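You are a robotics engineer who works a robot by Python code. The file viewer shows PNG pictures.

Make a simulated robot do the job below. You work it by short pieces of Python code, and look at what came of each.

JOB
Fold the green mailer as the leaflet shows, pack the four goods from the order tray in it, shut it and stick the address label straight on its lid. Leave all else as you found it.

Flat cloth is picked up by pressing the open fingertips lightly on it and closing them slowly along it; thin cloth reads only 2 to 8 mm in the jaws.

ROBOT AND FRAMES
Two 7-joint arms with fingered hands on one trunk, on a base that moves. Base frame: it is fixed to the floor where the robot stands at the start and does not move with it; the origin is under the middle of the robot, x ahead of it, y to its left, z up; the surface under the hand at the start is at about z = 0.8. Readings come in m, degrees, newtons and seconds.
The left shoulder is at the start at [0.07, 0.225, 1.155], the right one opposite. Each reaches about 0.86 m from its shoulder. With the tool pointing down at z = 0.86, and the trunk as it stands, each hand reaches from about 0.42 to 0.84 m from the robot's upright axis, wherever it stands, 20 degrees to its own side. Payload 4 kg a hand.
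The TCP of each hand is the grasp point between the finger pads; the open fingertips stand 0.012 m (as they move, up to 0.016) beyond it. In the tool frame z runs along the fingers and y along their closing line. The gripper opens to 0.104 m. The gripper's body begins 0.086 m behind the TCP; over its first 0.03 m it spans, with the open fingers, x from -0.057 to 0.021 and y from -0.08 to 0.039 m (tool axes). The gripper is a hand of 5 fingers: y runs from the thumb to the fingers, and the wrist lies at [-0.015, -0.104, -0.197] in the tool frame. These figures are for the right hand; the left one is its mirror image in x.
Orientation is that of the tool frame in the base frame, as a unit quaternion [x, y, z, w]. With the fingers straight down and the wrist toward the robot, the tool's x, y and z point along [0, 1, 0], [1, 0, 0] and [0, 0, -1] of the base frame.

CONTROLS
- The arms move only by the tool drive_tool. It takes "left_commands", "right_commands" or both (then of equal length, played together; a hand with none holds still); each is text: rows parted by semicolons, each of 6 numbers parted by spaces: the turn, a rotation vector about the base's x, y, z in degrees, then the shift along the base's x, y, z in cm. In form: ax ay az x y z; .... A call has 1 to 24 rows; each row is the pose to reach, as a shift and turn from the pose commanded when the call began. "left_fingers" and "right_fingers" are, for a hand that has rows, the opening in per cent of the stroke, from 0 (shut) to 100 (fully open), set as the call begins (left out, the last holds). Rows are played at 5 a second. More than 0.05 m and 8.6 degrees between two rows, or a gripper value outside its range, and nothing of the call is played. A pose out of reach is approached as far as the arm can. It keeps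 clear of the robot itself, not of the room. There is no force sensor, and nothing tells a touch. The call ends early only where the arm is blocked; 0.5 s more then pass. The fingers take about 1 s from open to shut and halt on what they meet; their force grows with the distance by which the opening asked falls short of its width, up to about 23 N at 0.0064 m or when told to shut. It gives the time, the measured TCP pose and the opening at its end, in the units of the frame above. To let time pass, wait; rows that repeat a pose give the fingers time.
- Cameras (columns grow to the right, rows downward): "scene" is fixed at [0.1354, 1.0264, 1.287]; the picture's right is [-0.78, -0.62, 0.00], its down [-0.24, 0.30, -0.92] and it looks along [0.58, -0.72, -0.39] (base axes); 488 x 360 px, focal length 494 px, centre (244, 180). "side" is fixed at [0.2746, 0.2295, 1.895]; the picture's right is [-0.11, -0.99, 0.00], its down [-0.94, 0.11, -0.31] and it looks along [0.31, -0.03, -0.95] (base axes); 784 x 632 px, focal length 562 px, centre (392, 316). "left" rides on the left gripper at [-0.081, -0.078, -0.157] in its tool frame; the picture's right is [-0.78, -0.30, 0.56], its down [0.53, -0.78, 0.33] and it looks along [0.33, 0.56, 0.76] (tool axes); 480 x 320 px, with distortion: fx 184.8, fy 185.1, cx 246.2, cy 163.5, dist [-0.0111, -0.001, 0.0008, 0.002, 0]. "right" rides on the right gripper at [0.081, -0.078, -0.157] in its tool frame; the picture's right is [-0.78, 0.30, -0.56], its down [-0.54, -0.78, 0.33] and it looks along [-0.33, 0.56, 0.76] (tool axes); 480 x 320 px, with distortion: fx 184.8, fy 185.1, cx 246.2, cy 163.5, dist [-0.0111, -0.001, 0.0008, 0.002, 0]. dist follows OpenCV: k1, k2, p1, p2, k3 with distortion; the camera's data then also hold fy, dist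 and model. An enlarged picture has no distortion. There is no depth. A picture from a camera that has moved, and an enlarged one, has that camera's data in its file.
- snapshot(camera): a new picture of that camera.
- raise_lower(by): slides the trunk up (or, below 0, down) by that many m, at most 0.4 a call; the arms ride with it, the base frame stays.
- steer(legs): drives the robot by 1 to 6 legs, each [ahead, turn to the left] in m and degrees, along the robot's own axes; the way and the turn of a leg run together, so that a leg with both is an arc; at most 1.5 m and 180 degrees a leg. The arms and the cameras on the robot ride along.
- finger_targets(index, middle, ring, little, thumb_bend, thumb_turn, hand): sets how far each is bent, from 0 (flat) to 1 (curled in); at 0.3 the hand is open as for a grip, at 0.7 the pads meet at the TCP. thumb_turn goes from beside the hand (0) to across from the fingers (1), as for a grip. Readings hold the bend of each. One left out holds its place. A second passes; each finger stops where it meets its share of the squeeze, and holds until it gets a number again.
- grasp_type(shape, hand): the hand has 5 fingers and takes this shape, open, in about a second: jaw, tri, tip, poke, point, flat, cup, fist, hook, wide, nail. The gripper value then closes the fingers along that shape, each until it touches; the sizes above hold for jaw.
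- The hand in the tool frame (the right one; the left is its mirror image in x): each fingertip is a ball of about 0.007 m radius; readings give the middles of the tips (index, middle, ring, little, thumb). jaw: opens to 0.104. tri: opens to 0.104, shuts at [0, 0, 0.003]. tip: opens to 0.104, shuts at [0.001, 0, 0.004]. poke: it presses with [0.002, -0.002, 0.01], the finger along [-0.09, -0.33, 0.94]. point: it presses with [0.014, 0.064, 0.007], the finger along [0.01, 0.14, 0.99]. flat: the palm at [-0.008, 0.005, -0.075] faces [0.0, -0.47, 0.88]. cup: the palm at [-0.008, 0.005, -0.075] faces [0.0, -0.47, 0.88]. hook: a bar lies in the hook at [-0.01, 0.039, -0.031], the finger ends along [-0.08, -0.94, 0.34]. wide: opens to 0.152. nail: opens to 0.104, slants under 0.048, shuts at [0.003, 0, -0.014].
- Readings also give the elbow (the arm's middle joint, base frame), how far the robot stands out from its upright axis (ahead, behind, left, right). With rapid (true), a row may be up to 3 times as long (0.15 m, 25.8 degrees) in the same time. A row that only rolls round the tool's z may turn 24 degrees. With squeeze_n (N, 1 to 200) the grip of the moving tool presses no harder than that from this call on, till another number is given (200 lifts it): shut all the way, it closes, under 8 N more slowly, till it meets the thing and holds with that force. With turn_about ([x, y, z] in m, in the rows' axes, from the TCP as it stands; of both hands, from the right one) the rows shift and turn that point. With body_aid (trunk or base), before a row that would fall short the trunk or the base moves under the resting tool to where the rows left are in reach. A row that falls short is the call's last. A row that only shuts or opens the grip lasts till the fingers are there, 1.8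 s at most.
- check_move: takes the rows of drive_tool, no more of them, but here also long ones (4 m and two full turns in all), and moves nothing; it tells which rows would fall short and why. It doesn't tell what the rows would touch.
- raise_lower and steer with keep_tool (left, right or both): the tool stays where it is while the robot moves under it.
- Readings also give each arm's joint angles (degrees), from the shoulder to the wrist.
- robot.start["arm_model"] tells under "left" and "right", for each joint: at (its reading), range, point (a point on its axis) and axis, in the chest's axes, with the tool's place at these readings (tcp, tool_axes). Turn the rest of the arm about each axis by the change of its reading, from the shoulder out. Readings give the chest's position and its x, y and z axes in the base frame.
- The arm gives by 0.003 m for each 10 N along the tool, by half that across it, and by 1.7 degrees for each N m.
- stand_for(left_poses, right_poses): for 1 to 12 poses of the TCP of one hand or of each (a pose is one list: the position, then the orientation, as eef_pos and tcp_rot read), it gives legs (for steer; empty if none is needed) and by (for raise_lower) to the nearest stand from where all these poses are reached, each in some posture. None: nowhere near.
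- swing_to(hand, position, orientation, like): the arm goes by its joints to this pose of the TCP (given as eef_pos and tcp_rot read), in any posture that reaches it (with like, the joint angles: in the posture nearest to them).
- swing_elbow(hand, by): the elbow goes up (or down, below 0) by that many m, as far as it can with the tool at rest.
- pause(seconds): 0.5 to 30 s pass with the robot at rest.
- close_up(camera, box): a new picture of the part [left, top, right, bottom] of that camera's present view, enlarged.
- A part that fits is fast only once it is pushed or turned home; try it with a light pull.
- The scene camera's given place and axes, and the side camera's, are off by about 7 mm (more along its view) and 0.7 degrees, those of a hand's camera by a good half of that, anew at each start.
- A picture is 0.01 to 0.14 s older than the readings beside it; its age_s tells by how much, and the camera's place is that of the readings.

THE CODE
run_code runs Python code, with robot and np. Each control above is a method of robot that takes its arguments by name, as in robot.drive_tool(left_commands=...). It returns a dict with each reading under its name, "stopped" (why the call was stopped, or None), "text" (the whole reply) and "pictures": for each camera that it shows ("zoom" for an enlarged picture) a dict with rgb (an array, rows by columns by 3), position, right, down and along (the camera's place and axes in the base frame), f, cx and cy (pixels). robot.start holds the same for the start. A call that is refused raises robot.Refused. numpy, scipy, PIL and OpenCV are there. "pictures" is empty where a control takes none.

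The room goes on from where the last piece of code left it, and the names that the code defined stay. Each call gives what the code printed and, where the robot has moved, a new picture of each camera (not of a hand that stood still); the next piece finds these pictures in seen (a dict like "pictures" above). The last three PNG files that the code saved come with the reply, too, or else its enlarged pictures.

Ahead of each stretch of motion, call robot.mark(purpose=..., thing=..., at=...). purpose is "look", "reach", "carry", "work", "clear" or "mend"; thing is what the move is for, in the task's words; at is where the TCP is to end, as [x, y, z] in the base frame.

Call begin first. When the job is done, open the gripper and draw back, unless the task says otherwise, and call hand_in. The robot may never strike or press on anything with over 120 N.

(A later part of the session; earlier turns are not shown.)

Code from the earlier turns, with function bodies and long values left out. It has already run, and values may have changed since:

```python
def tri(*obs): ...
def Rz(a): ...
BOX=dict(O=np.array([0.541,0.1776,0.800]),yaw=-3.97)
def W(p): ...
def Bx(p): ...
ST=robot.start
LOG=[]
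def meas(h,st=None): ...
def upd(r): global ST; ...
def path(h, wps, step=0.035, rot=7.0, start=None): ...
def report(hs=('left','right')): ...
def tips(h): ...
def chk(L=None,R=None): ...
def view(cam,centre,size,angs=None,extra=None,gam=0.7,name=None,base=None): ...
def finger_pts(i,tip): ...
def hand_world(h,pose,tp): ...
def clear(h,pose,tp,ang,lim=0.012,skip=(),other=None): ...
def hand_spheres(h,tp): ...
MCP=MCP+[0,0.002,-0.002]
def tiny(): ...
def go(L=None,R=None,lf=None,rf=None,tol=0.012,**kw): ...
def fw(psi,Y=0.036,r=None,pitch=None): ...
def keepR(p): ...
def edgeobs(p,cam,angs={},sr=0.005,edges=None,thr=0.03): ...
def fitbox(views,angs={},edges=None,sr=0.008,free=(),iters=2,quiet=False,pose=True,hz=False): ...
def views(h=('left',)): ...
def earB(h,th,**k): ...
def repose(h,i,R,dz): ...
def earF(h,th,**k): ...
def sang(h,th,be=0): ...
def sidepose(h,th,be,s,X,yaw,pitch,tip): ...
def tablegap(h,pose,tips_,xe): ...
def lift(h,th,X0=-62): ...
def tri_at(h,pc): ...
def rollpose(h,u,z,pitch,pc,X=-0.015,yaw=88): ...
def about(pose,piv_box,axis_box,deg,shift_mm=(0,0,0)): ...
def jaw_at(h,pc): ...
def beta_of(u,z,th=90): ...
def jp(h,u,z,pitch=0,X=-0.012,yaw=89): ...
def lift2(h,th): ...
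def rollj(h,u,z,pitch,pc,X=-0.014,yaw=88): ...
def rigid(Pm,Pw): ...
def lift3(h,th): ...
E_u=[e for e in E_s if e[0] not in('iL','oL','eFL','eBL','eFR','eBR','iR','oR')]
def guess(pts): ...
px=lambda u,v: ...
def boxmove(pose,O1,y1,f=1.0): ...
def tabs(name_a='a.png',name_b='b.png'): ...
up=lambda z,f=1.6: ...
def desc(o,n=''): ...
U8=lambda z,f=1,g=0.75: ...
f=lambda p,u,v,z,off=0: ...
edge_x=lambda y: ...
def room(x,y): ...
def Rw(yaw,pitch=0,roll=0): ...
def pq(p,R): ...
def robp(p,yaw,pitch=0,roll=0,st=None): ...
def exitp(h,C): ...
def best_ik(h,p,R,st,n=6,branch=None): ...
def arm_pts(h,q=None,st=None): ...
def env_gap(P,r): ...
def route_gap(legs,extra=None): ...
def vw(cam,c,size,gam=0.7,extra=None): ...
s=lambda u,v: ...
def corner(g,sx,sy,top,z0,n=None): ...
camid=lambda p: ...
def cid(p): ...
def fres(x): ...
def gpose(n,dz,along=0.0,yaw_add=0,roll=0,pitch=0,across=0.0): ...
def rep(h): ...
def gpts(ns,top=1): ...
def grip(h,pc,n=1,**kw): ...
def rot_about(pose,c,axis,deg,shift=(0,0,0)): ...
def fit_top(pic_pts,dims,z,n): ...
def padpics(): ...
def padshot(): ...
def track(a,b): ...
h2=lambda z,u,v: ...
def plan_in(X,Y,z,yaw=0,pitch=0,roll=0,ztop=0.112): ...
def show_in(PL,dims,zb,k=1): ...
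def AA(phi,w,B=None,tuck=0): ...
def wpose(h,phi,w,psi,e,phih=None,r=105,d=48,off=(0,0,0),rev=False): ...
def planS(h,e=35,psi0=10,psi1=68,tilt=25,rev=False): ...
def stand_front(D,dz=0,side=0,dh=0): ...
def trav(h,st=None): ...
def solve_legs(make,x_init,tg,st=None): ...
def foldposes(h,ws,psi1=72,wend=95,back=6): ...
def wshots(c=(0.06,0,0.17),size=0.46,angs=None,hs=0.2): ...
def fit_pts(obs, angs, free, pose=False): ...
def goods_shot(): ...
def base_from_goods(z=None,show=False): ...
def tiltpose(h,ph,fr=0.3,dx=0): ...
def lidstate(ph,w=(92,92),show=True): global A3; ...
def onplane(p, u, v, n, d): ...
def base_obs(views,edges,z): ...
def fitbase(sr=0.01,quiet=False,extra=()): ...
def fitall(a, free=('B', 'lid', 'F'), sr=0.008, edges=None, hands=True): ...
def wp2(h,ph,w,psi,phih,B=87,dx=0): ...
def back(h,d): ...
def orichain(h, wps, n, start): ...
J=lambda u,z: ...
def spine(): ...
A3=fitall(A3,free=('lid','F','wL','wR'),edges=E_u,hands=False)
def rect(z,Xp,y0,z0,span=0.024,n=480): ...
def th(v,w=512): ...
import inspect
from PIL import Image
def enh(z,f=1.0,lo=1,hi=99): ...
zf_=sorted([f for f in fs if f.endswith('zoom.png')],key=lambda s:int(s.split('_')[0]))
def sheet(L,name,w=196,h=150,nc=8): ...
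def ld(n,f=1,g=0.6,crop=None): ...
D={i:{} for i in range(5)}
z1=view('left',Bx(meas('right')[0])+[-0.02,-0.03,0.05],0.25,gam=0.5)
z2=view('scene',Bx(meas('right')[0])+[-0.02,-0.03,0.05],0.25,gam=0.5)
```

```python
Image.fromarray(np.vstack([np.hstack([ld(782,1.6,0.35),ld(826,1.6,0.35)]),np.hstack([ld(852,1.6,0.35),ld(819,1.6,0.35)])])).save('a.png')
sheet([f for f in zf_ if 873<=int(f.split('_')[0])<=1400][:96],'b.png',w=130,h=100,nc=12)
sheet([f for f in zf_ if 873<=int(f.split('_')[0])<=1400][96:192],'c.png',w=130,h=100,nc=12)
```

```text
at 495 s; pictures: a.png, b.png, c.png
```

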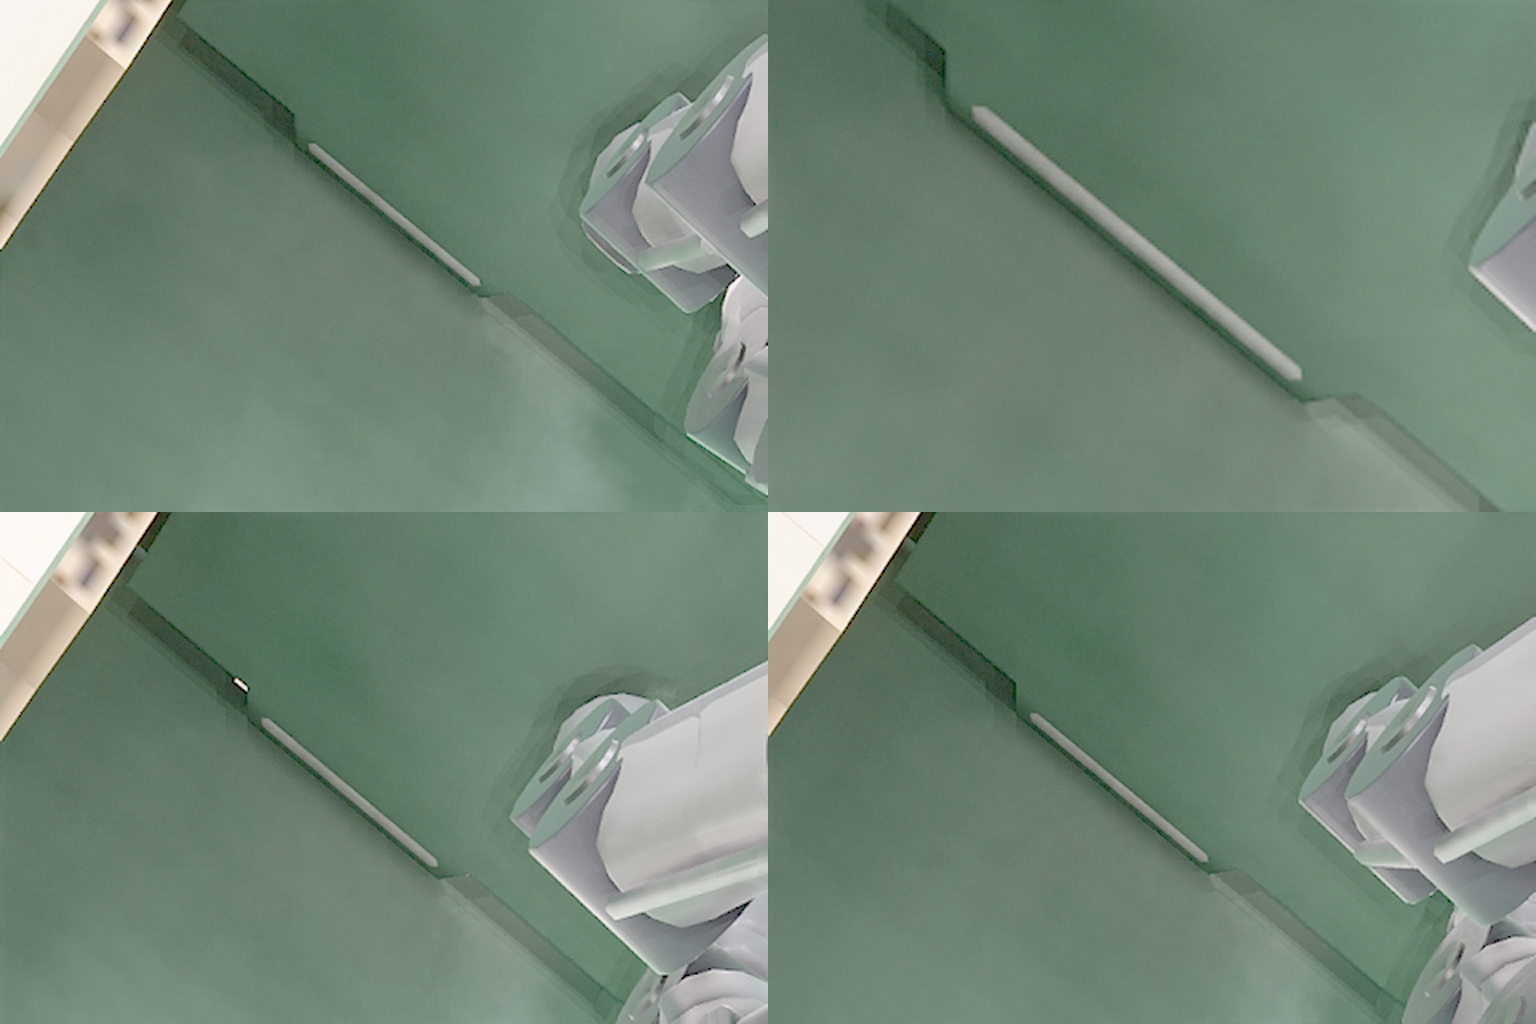

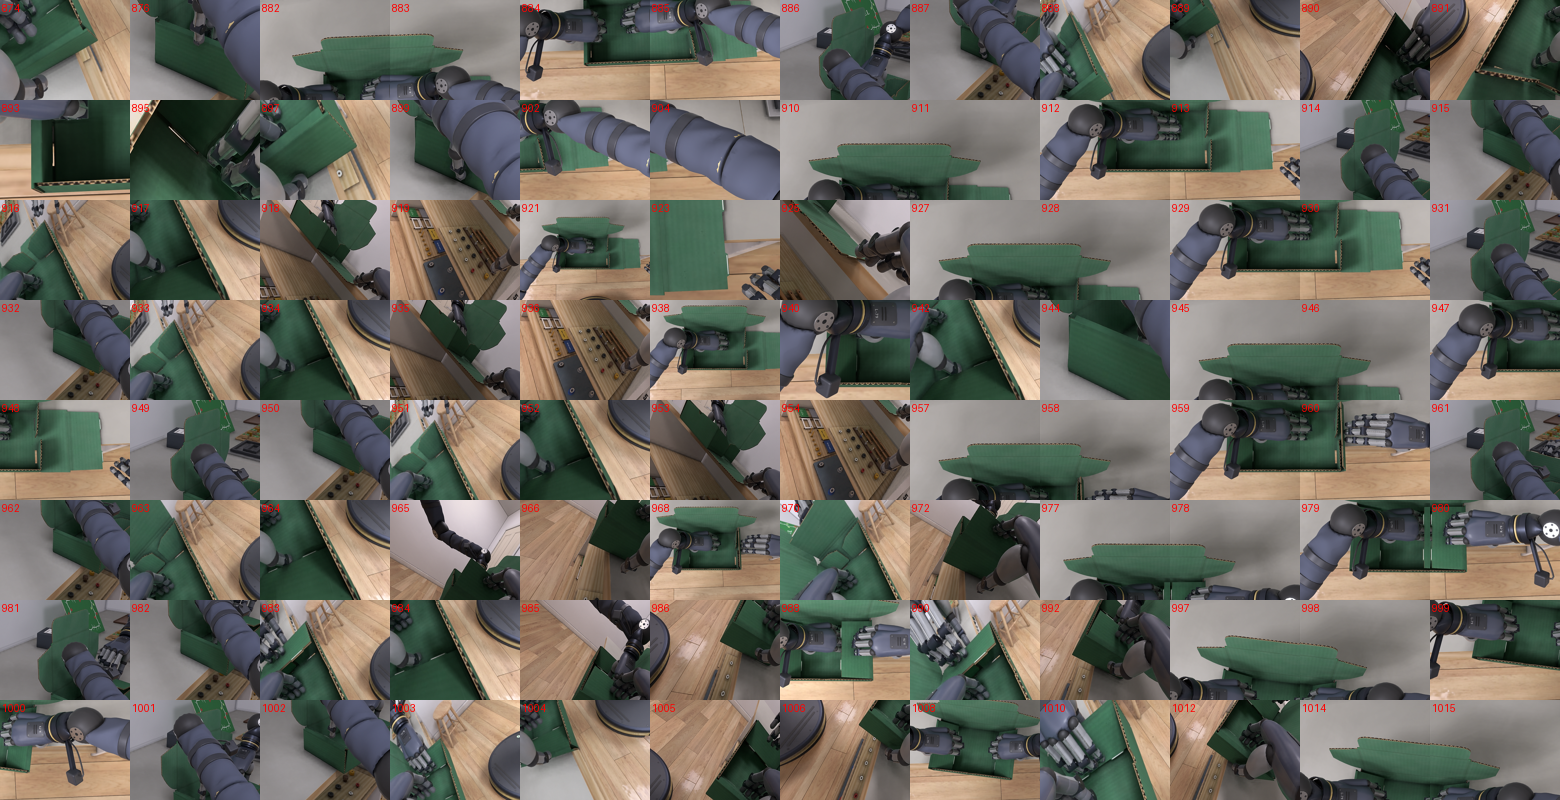

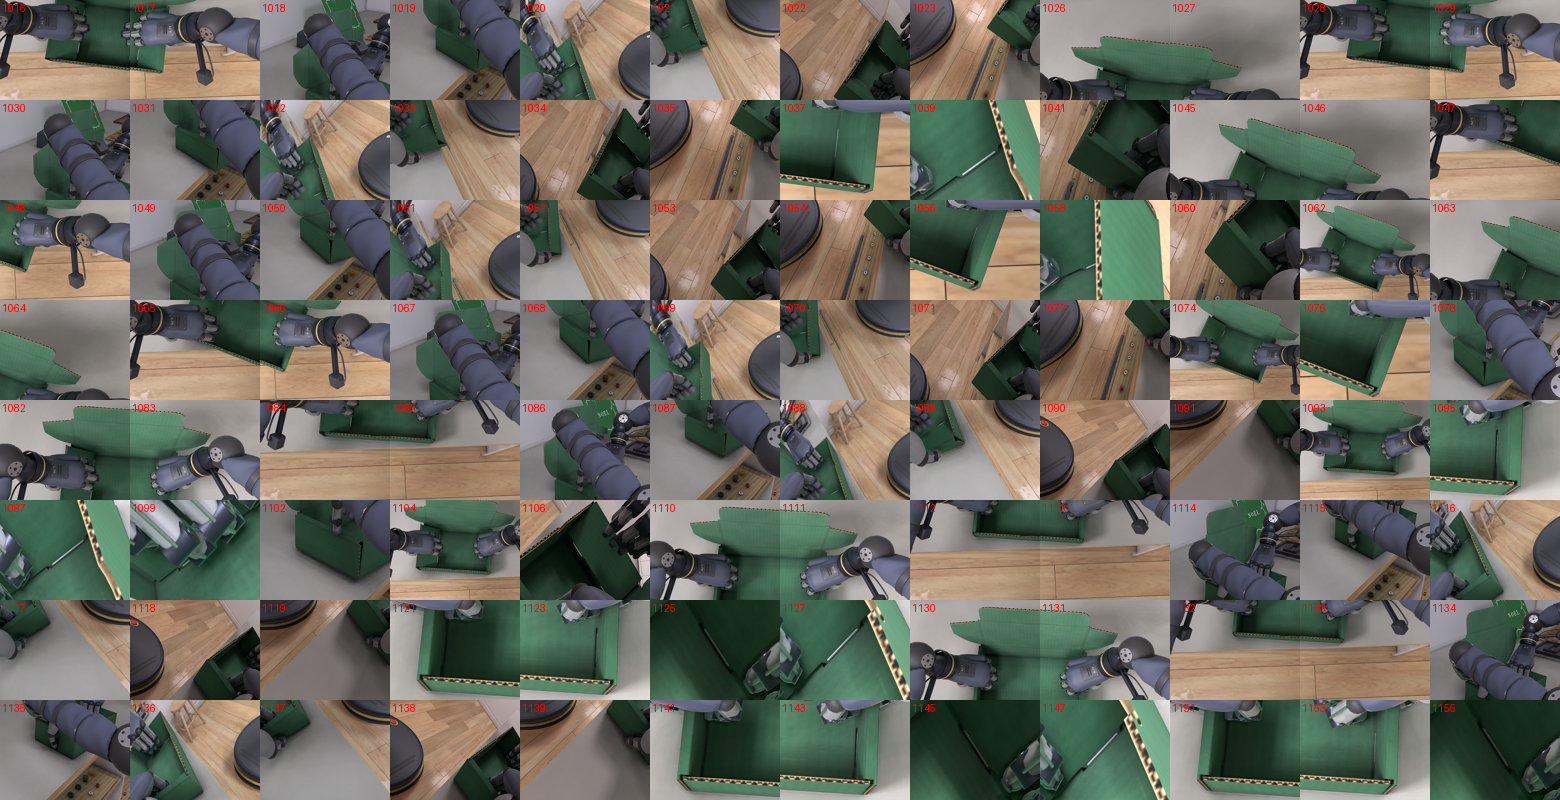

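```python
Image.fromarray(np.vstack([np.hstack([ld(1145,1.6,0.35),ld(1147,1.6,0.45)]),np.hstack([ld(1155,1.6,0.35),ld(895,1.6,0.35)])])).save('a.png')
Image.fromarray(np.hstack([ld(1151,1,0.4),ld(1153,1,0.5)])).save('b.png')
for i,e in enumerate(LOG):
    if 150<e['clock']<260 and 'left_width' in e: print(i,e['clock'],np.round(e['left_eef_pos'],3),e['left_width'],e['left_shape'],'|',np.round(e['right_eef_pos'],3),e['right_width'],e['right_shape'])
```

```text
54 153.3 [0.42  0.224 0.828] 0.0959 jaw | [0.231 0.134 0.757] 0.0001 point
55 154.2 [0.42  0.224 0.828] 0.1132 fingers | [0.232 0.134 0.756] 0.0001 point
56 155.6 [0.423 0.227 0.809] 0.1143 fingers | [0.23  0.134 0.758] 0.0001 point
57 157.8 [0.425 0.227 0.809] 0.1145 fingers | [0.288 0.129 0.817] 0.0962 point
58 160.5 [0.425 0.229 0.808] 0.1181 fingers | [0.328 0.178 0.828] 0.0962 point
59 164.8 [0.451 0.237 0.809] 0.1114 fingers | [0.277 0.229 0.793] 0.0962 point
60 166.9 [0.451 0.237 0.809] 0.1112 fingers | [0.337 0.21  0.821] 0.0002 point
61 168.6 [0.451 0.237 0.809] 0.1119 fingers | [0.357 0.207 0.81 ] 0.0002 point
62 170.6 [0.451 0.239 0.811] 0.112 fingers | [0.297 0.221 0.808] 0.096 point
63 172.8 [0.451 0.238 0.81 ] 0.112 fingers | [0.273 0.011 0.802] 0.096 point
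64 175.7 [0.452 0.238 0.809] 0.1144 fingers | [0.372 0.082 0.807] 0.0002 point
65 177.5 [0.45  0.238 0.81 ] 0.1147 fingers | [0.354 0.013 0.802] 0.0002 point
66 179.7 [0.451 0.239 0.809] 0.1144 fingers | [ 0.482 -0.033  0.792] 0.0002 point
67 182.6 [0.451 0.238 0.81 ] 0.1149 fingers | [0.415 0.07  0.8  ] 0.0002 point
68 184.2 [0.451 0.238 0.81 ] 0.1149 fingers | [ 0.414 -0.008  0.799] 0.0961 point
69 187.4 [0.518 0.49  0.87 ] 0.1094 fingers | [0.405 0.114 0.904] 0.0961 point
70 188.3 [0.518 0.49  0.87 ] 0.1094 fingers | [0.405 0.115 0.903] 0.1265 wide
71 190.0 [0.518 0.49  0.87 ] 0.0 point | [0.405 0.115 0.904] 0.1522 wide
72 192.6 [0.538 0.477 0.818] 0.0 point | [0.424 0.184 0.825] 0.1079 wide
73 195.5 [0.466 0.493 0.808] 0.0 point | [0.416 0.183 0.816] 0.1084 wide
74 198.8 [0.513 0.436 0.801] 0.096 point | [0.417 0.184 0.815] 0.1114 wide
75 202.0 [0.441 0.346 0.803] 0.0 point | [0.415 0.185 0.81 ] 0.1104 wide
76 203.8 [0.46  0.419 0.803] 0.0958 point | [0.416 0.185 0.81 ] 0.1095 wide
77 207.0 [0.297 0.435 0.807] 0.0958 point | [0.416 0.185 0.81 ] 0.1086 wide
78 209.6 [0.385 0.351 0.8  ] 0.0958 point | [0.416 0.185 0.81 ] 0.1087 wide
79 211.3 [0.37  0.422 0.808] 0.0958 point | [0.416 0.185 0.81 ] 0.1116 wide
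80 213.2 [0.306 0.56  0.791] 0.0958 point | [0.416 0.183 0.811] 0.112 wide
81 214.1 [0.306 0.559 0.791] 0.0921 tri | [0.416 0.183 0.811] 0.1119 wide
82 217.6 [0.356 0.478 0.856] 0.1011 tri | [0.417 0.185 0.812] 0.112 wide
83 219.8 [0.402 0.373 0.893] 0.102 tri | [0.417 0.185 0.812] 0.1103 wide
84 221.9 [0.4   0.307 0.882] 0.0512 tri | [0.417 0.185 0.812] 0.11 wide
85 224.2 [0.396 0.299 0.852] 0.05 tri | [0.417 0.186 0.814] 0.0933 wide
86 225.0 [0.398 0.306 0.847] 0.0434 tri | [0.417 0.186 0.815] 0.0936 wide
87 226.1 [0.399 0.314 0.844] 0.0344 tri | [0.417 0.186 0.815] 0.094 wide
88 227.3 [0.399 0.314 0.844] 0.0322 tri | [0.417 0.186 0.815] 0.094 wide
89 228.1 [0.399 0.313 0.845] 0.0253 fingers | [0.417 0.186 0.815] 0.0941 wide
90 229.0 [0.4   0.315 0.845] 0.0216 fingers | [0.417 0.186 0.815] 0.0939 wide
91 230.3 [0.4   0.32  0.842] 0.0189 fingers | [0.416 0.186 0.813] 0.0946 wide
92 232.0 [0.402 0.326 0.846] 0.0187 fingers | [0.418 0.187 0.814] 0.0942 wide
93 233.3 [0.401 0.332 0.849] 0.0221 fingers | [0.418 0.187 0.814] 0.0922 wide
94 234.6 [0.401 0.334 0.852] 0.0257 fingers | [0.418 0.186 0.815] 0.093 wide
95 235.9 [0.401 0.336 0.854] 0.0305 fingers | [0.418 0.185 0.814] 0.091 wide
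96 237.9 [0.406 0.343 0.896] 0.0402 tri | [0.417 0.186 0.814] 0.0954 wide
97 238.8 [0.406 0.343 0.895] 0.1026 jaw | [0.417 0.186 0.814] 0.0952 wide
98 241.3 [0.408 0.319 0.837] 0.053 jaw | [0.417 0.186 0.814] 0.0953 wide
99 242.2 [0.408 0.331 0.827] 0.0363 jaw | [0.417 0.186 0.814] 0.0953 wide
100 243.3 [0.409 0.34  0.82 ] 0.0197 jaw | [0.417 0.186 0.814] 0.0953 wide
101 247.5 [0.404 0.248 0.812] 0.0958 jaw | [ 0.256 -0.079  0.786] 0.1049 wide
at 495 s; pictures: a.png, b.png
```

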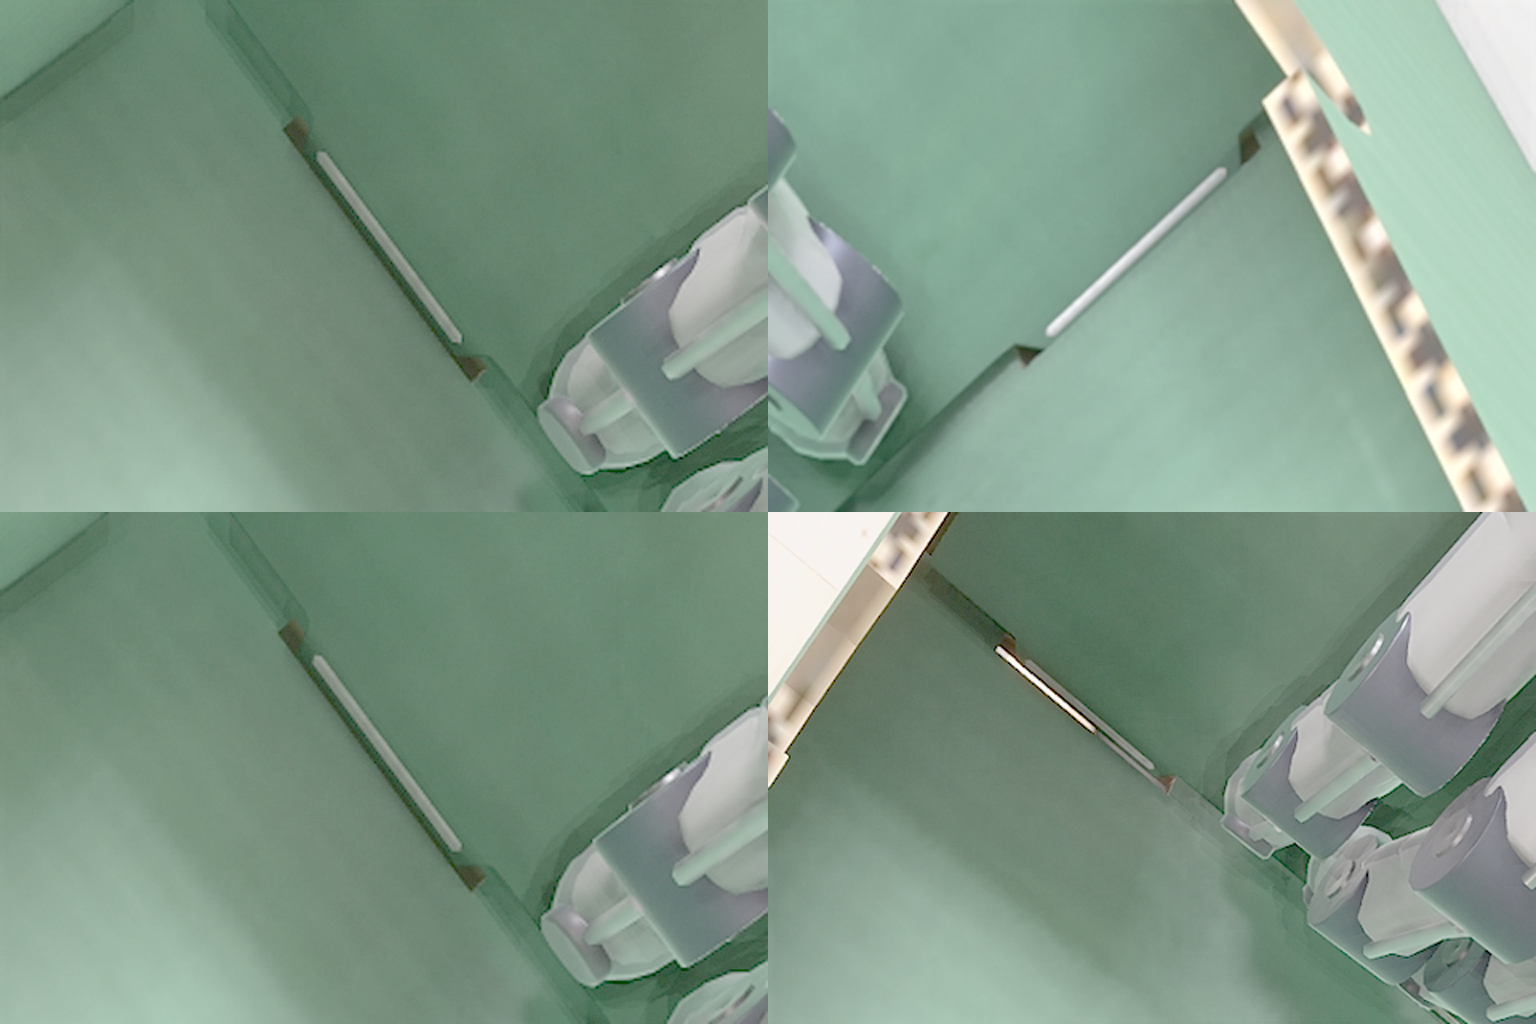

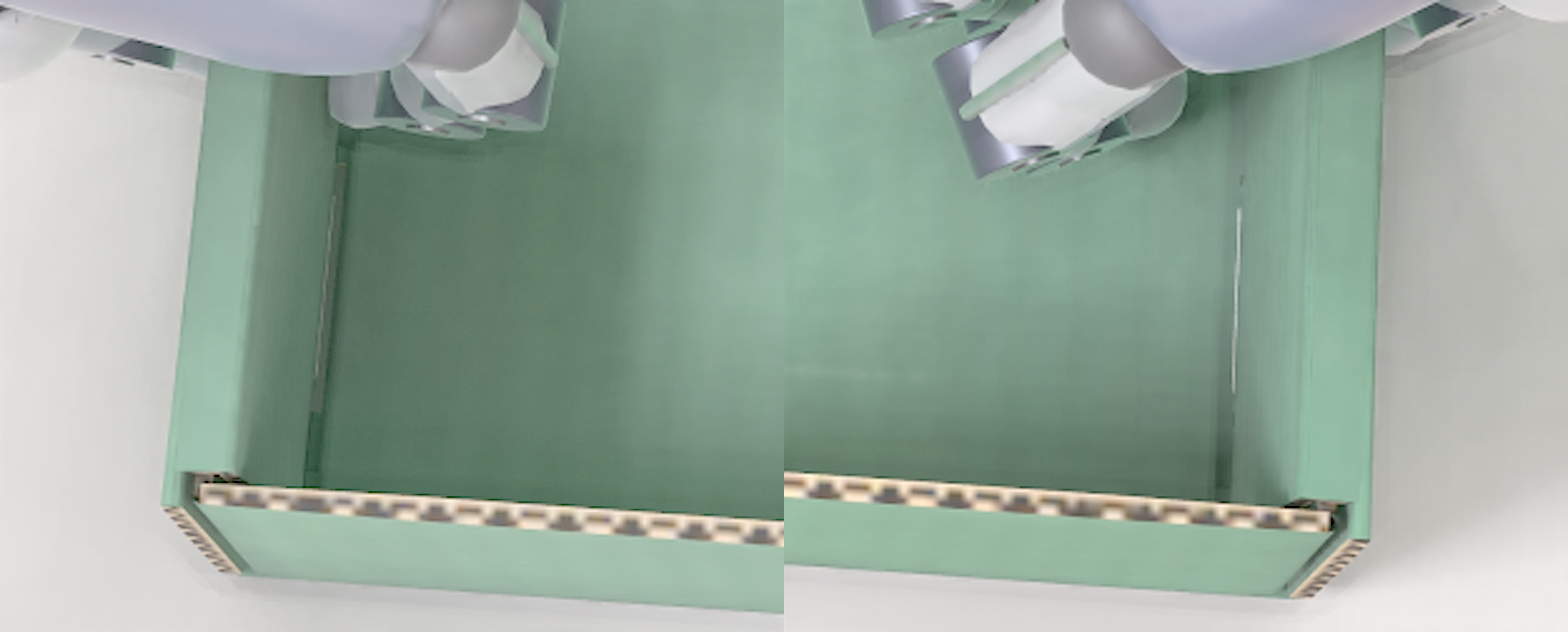

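```python
A3=fitall(A3,free=('lid','F','wL','wR'),edges=E_u,hands=False)
def palmpose(a,dz=0,X=-0.040,yp=0.008,Ys=0.1125,zt=0.078):
    R=jp('left',0,0,pitch=a)[1]; pp=np.array([0,yp,-0.075+(yp-0.005)*0.47/0.88])
    return (W((X,Ys,zt+dz/1e3))-R@pp,R)
for a in (0,27): 
    p,R=palmpose(a); print(a,(Bx(p)*1e3).round(1),(Rz(BOX['yaw']).T@R).round(2).tolist(),'palm normal',(Rz(BOX['yaw']).T@R@[0,-0.47,0.88]).round(2))
Lout=[J(115,21),J(110,36),jp('left',107,58,2,X=-0.036),jp('left',106,80,6,X=-0.038),jp('left',106,96,10,X=-0.040),jp('left',106,102,12,X=-0.040)]
Lin=path('left',[palmpose(27,25),palmpose(27,-15)],start=Lout[-1])
chk(L=Lout+Lin)
for ps in Lout: print(clear('left',ps,jaw_at('left',45),A3,other=hand_world('right',meas('right'),ST['right_fingertips'])))
tiny()
```

```text
box [0.464  0.1943 0.8005] -8.73 12 [30, 28, 25, 23, 20] med 0.28 {'lid': -2.7, 'F': 93.8, 'wL': 60.4, 'wR': 69.4} phi 95.7
0 [-40.1 120.5   4.6] [[1.0, 0.02, 0.0], [0.02, -1.0, 0.0], [0.0, 0.0, -1.0]] palm normal [-0.01  0.47 -0.88]
27 [-39.5  86.3   9. ] [[1.0, 0.02, 0.01], [0.02, -0.89, -0.45], [0.0, 0.45, -0.89]] palm normal [-0.    0.02 -1.  ]
every row is in reach
left fingertips at the last pose, as now bent (base frame): [[0.426, 0.266, 0.801], [0.445, 0.262, 0.805], [0.462, 0.261, 0.808], [0.477, 0.262, 0.818], [0.438, 0.292, 0.79]]
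floor/t1:7 floor/t0:8 sL/palm:11 floor/t2:11 iL/palm:11

oL/t4:11
oL/t4:9
at 495 s; pictures: scene, side
```

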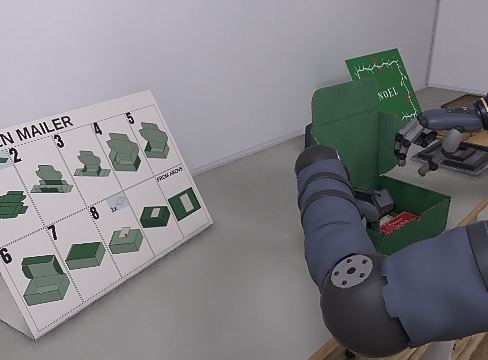

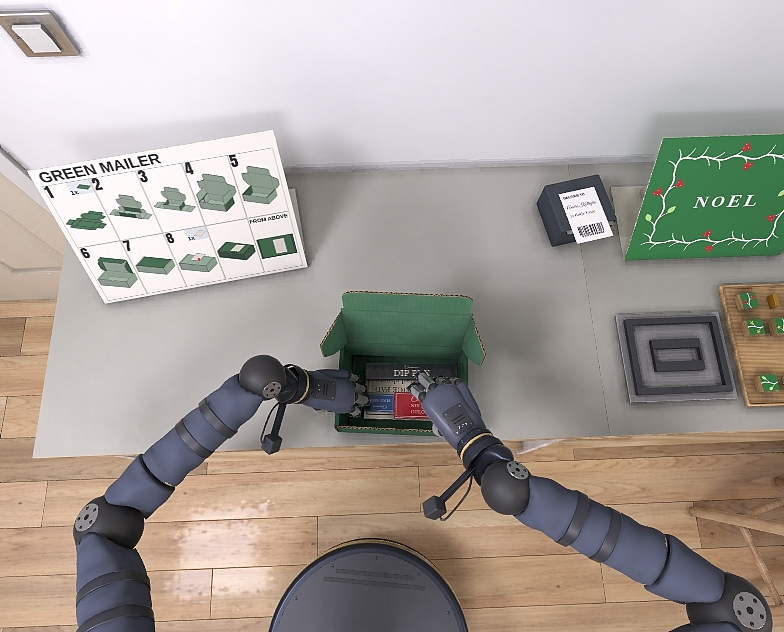

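```python
Lout=[J(114,22),J(105,38),jp('left',104,58,1,X=-0.036),jp('left',103,78,5,X=-0.038),jp('left',101,92,10,X=-0.040),jp('left',100,98,13,X=-0.040)]
robot.mark(purpose='mend',thing='left side wall of the mailer',at=Lout[-1][0].round(3).tolist())
go(L=Lout,lf=42)
upd(robot.grasp_type(shape='hook',hand='left'))
report(); print(np.array(ST['left_fingertips'])*1e3,ST['left_bend']); print(tips('left'))
A3=fitall(A3,free=('lid','F','wL','wR'),edges=E_u,hands=False)
z1=view('right',(-0.03,0.10,0.10),0.26,gam=0.55); z2=view('left',(-0.04,0.10,0.08),0.22,gam=0.55); z3=view('side',(0,0.04,0.05),0.34,gam=0.55)
Image.fromarray(up(z1,2)).save('a.png');Image.fromarray(up(z2,2)).save('b.png');Image.fromarray(up(z3,1.3)).save('c.png')
```

```text
left tcp(box) [-40.9 100.2  99.3] err mm [-0.8  0.4  1.3] deg [ 0.   0.3 -0. ] w 0.0402 q [ 54  36 -53  90  97 -67 -48] el [0.27 0.68 1.01]
right tcp(box) [-31.6 -35.5 151.5] err mm [ 0.1 -0.2  1.5] deg [-0.   0.1 -0.1] w 0.0267 q [ 72  51 -83 120  31 -42  54] el [ 0.09 -0.18  1.09]
t 498.0 chest z 1.1611
[[ -7.6  34.1 -15.6]
 [ 10.2  39.1 -10.5]
 [ 27.4  32.9 -13.9]
 [ 48.1  25.  -27.9]
 [-50.1  49.8 -42. ]] [0.58, 0.51, 0.55, 0.62, 0.35, 0.15]
[[-47.9  70.4 122.2]
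 [-30.   64.7 118.3]
 [-12.9  71.8 120.1]
 [  7.7  83.  131.9]
 [-90.1  60.4 151.7]]
box [0.4629 0.185  0.8005] -7.68 9 [27, 29, 20, 14, 17] med 0.17 {'lid': -2.6, 'F': 94.2, 'wL': 60.7, 'wR': 68.9} phi 95.6
at 498 s; pictures: scene, left, side, a.png, b.png, c.png
```

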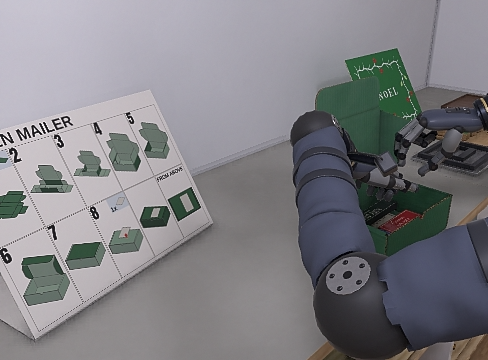

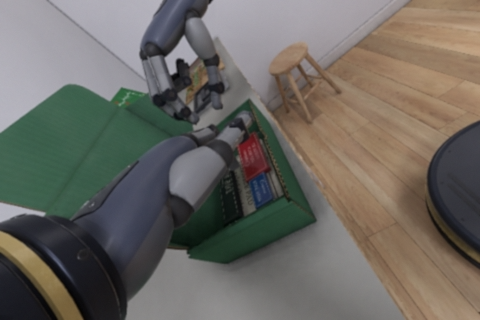

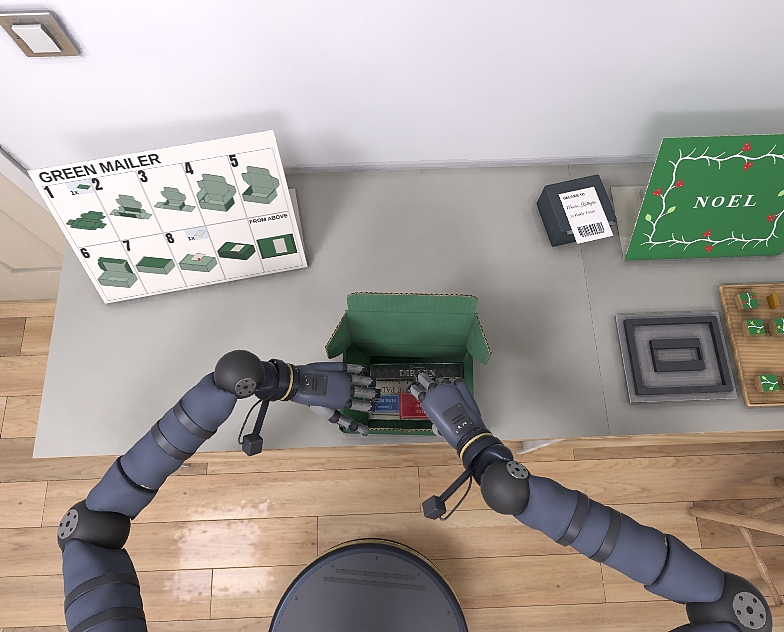

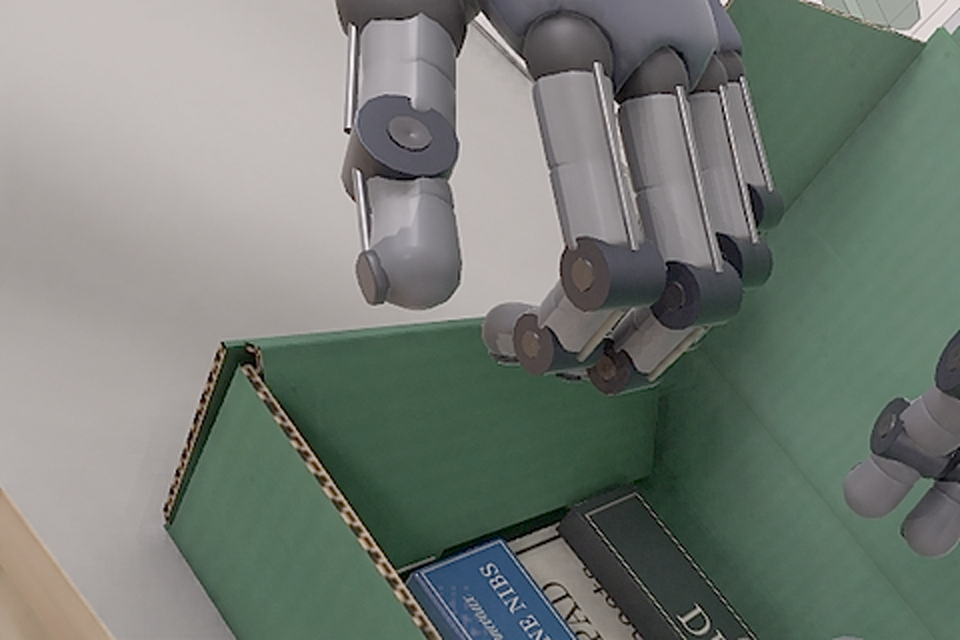

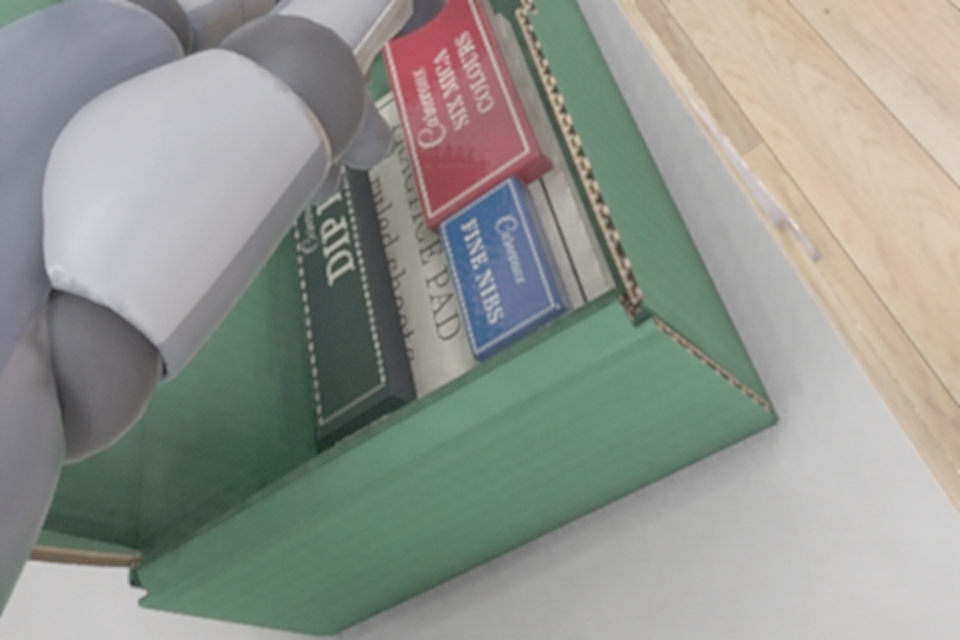

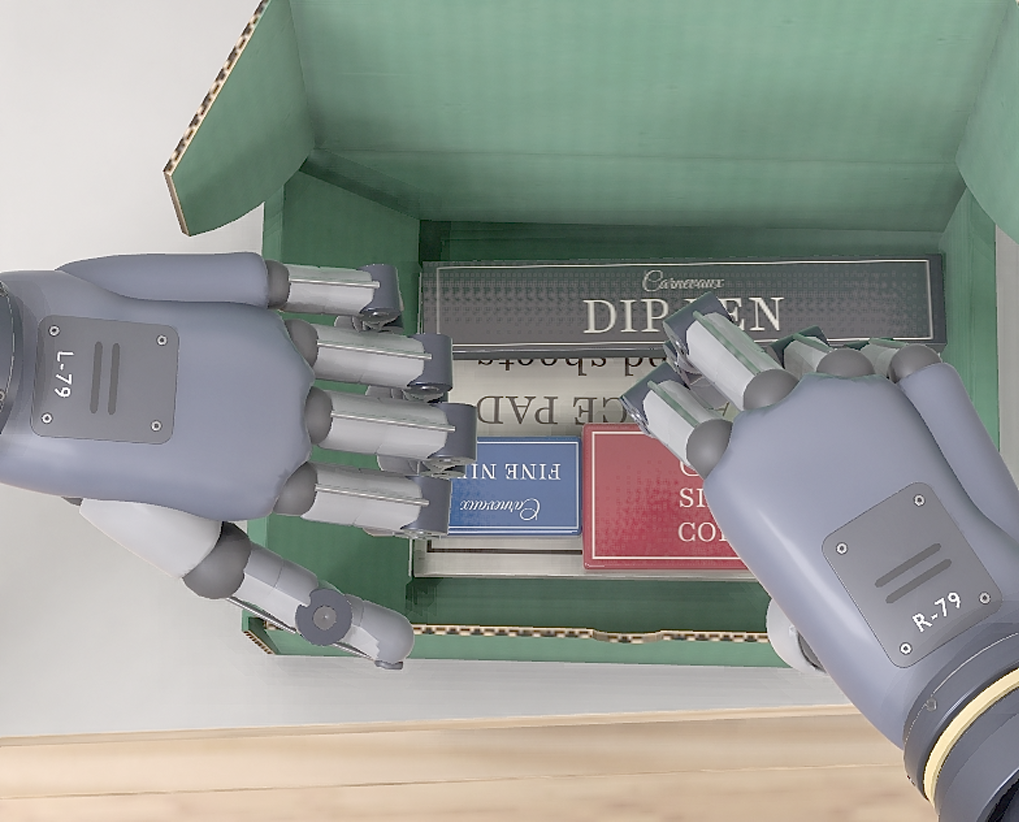

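```python
for a_,b_ in (((409,577),(563,310)),((503,539),(478,357))):
    X,e=tri(h2(z1,*a_),h2(z2,*b_));print((Bx(X)*1e3).round(1),e)
X,e=tri(h2(z1,567,507),h2(z2,385,405));print('pen',(Bx(X)*1e3).round(1),e)
X,e=tri(h2(z1,248,346),h2(z2,635,322));print('spine',(Bx(X)*1e3).round(1),e)
X,e=tri(h2(z1,224,343),h2(z2,657,319));print('outer',(Bx(X)*1e3).round(1),e)
X,e=tri(h2(z1,167,523),h2(z2,777,422));print('corner',(Bx(X)*1e3).round(1),e)
SP0=spine(); Image.fromarray(rect(SP0,-0.074,0.113,0.069)).save('a.png')
PP=lambda a,dz:palmpose(a,dz,X=-0.036,yp=0.010)
p,R=PP(31,0); print((Bx(p+np.array(ST['left_fingertips'])@R.T)*1e3).round(0))
```

```text
[-38.   69.4  21. ] [0.0019, 0.0019]
[-6.2 69.7 22.8] [0.0008, 0.0008]
pen [24.9 72.  26.1] [0.0037, 0.0037]
spine [-74.1 119.   77.2] [0.0011, 0.0011]
outer [-78.6 120.7  77. ] [0.0011, 0.0011]
corner [-76.6 118.1   3. ] [0.0014, 0.0014]
[[-43.  62.  42.]
 [-25.  56.  40.]
 [ -8.  63.  40.]
 [ 13.  78.  48.]
 [-85.  62.  73.]]
at 498 s; pictures: a.png
```

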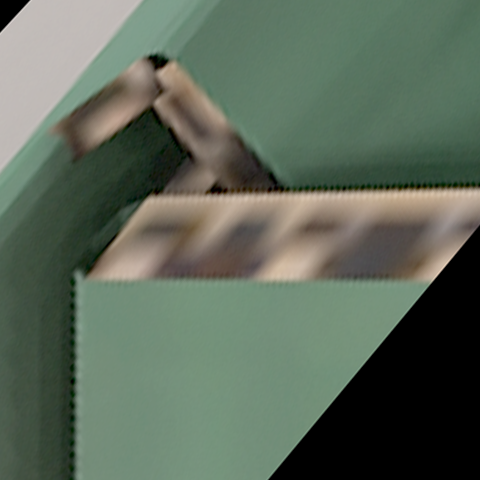

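```python
PP=lambda a,dz:palmpose(a,dz,X=-0.036,yp=0.010,Ys=0.115)
robot.mark(purpose='mend',thing='left side wall of the mailer',at=PP(27,0)[0].round(3).tolist())
upd(robot.finger_targets(thumb_bend=0.3,thumb_turn=0.2,hand='left'))
print(np.array(ST['left_fingertips'])*1e3,ST['left_bend'])
p,R=PP(27,0); tt=(Bx(p+np.array(ST['left_fingertips'])@R.T)*1e3).round(0); print(tt)
print(clear('left',PP(27,0),ST['left_fingertips'],A3))
if tt[4,0]<-100 or tt[4,1]>135:
    Ld=path('left',[PP(25,40)+(0.02,),PP(27,10)+(0.015,),PP(27,-5)+(0.005,)])
    go(L=Ld); report(['left']); print(tips('left'))
    z1=view('right',(-0.04,0.11,0.06),0.16,gam=0.55); z2=view('left',(-0.04,0.11,0.06),0.16,gam=0.55); SP1=spine()
    Image.fromarray(up(z1,2)).save('a.png');Image.fromarray(up(z2,2)).save('b.png');Image.fromarray(np.hstack([rect(s,-0.074,0.115,0.072) for s in (SP0,SP1)])).save('c.png')
```

```text
[[ -8.1  32.1 -16.5]
 [ 10.3  37.1 -10. ]
 [ 28.7  30.6 -15.6]
 [ 47.   21.2 -30.8]
 [-93.7 -13.9 -43.2]] [0.59, 0.53, 0.58, 0.68, 0.08, 0.17]
[[ -43.   70.   38.]
 [ -25.   63.   35.]
 [  -7.   71.   37.]
 [  11.   87.   46.]
 [-130.  121.   41.]]
sL/palm:-6 iL/palm:-5 oL/palm:-5 sL/f3:-2 iL/f3:-2 oL/f3:2 eFL/palm:4
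left tcp(box) [-38.2  90.1   6.4] err mm [-2.7 -0.6  2.4] deg [-0.4 -0.2 -0.1] w 0.1086 q [ 39  30 -46  79 105 -59 -72] el [0.23 0.66 0.95]
t 501.3 chest z 1.1612
[[ -46.1   69.1   35.8]
 [ -27.6   61.9   32.4]
 [  -9.3   70.6   34.4]
 [   8.9   85.4   45.1]
 [-139.   150.8   34.7]]
at 501 s; pictures: scene, left, side, a.png, b.png, c.png
```

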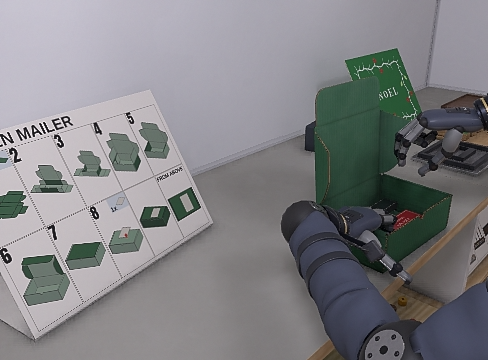

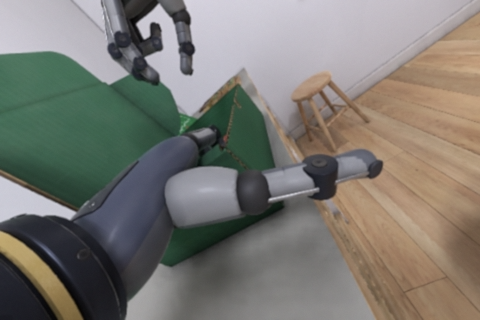

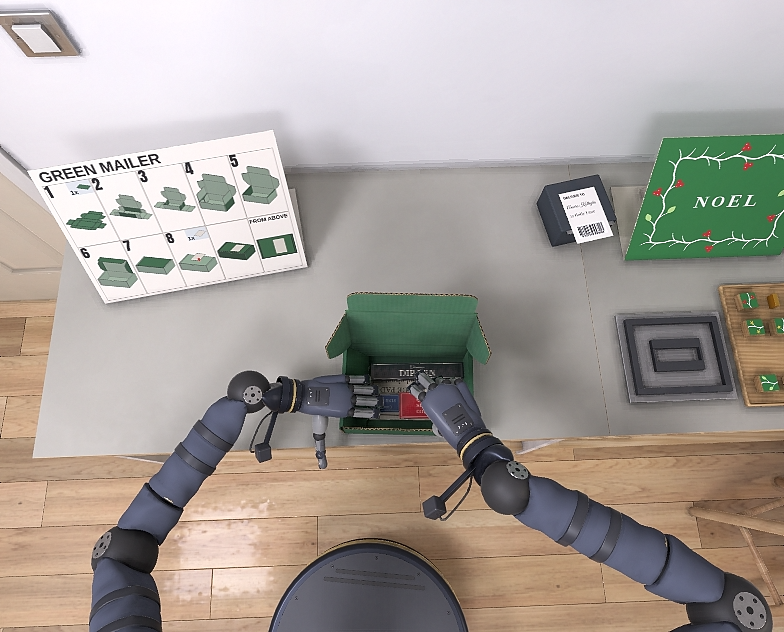

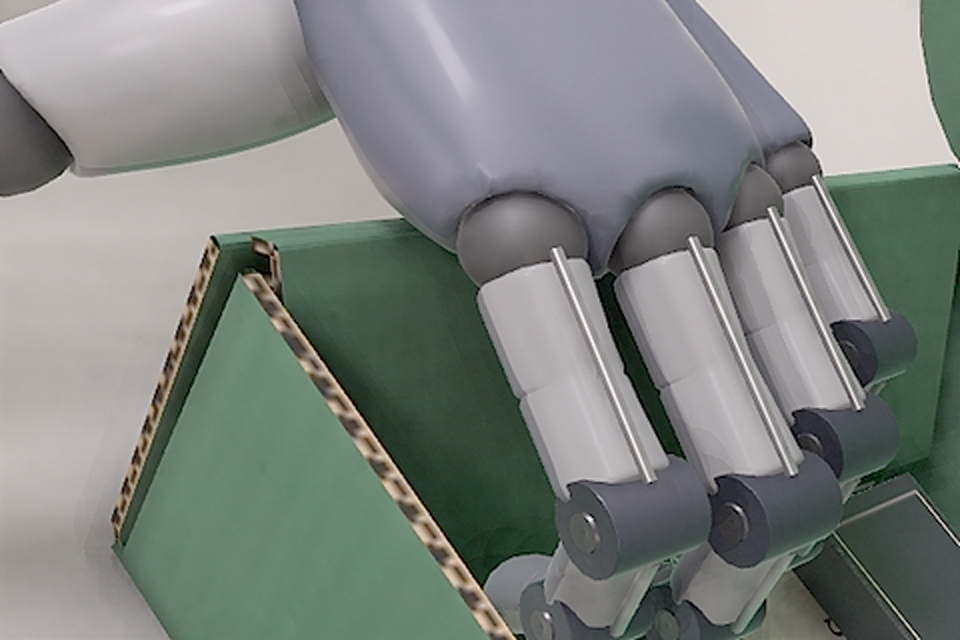

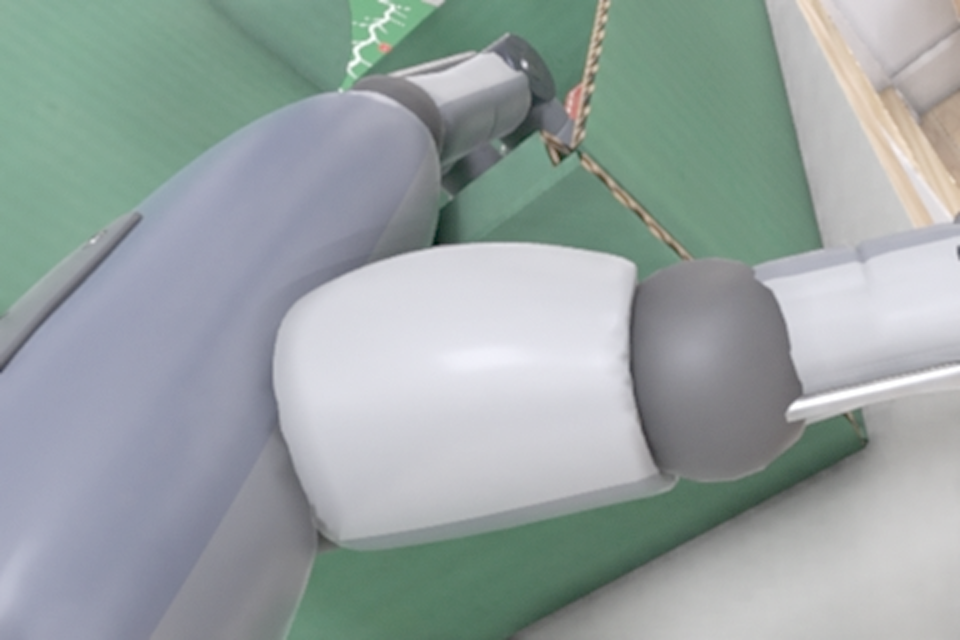

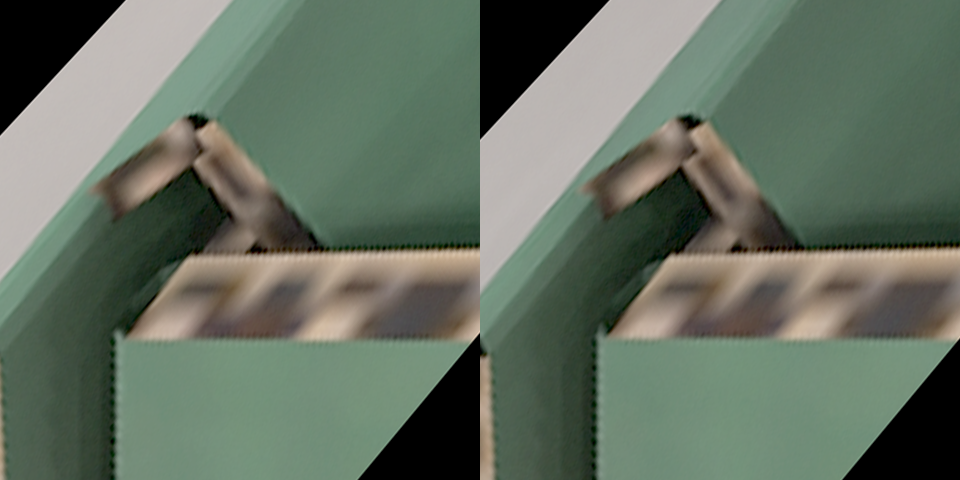

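```python
go(L=[PP(27,-8),PP(27,-11)]); report(['left']); print(tips('left'))
SP2=spine(); z1=view('right',(-0.04,0.11,0.06),0.16,gam=0.55)
Image.fromarray(up(z1,2)).save('a.png');Image.fromarray(np.hstack([rect(s,-0.074,0.115,0.072) for s in (SP1,SP2)])).save('c.png')
```

```text
left tcp(box) [-37.6  89.3   4.4] err mm [-2.2 -1.5  6.4] deg [-0.2 -0.5 -0.2] w 0.1088 q [ 39  30 -46  79 105 -59 -72] el [0.23 0.66 0.94]
t 502.0 chest z 1.1619
[[ -45.6   68.1   33.6]
 [ -27.1   61.    30.3]
 [  -8.8   69.6   32.5]
 [   9.3   85.1   41. ]
 [-138.4  150.    32.6]]
at 502 s; pictures: scene, side, a.png, c.png
```

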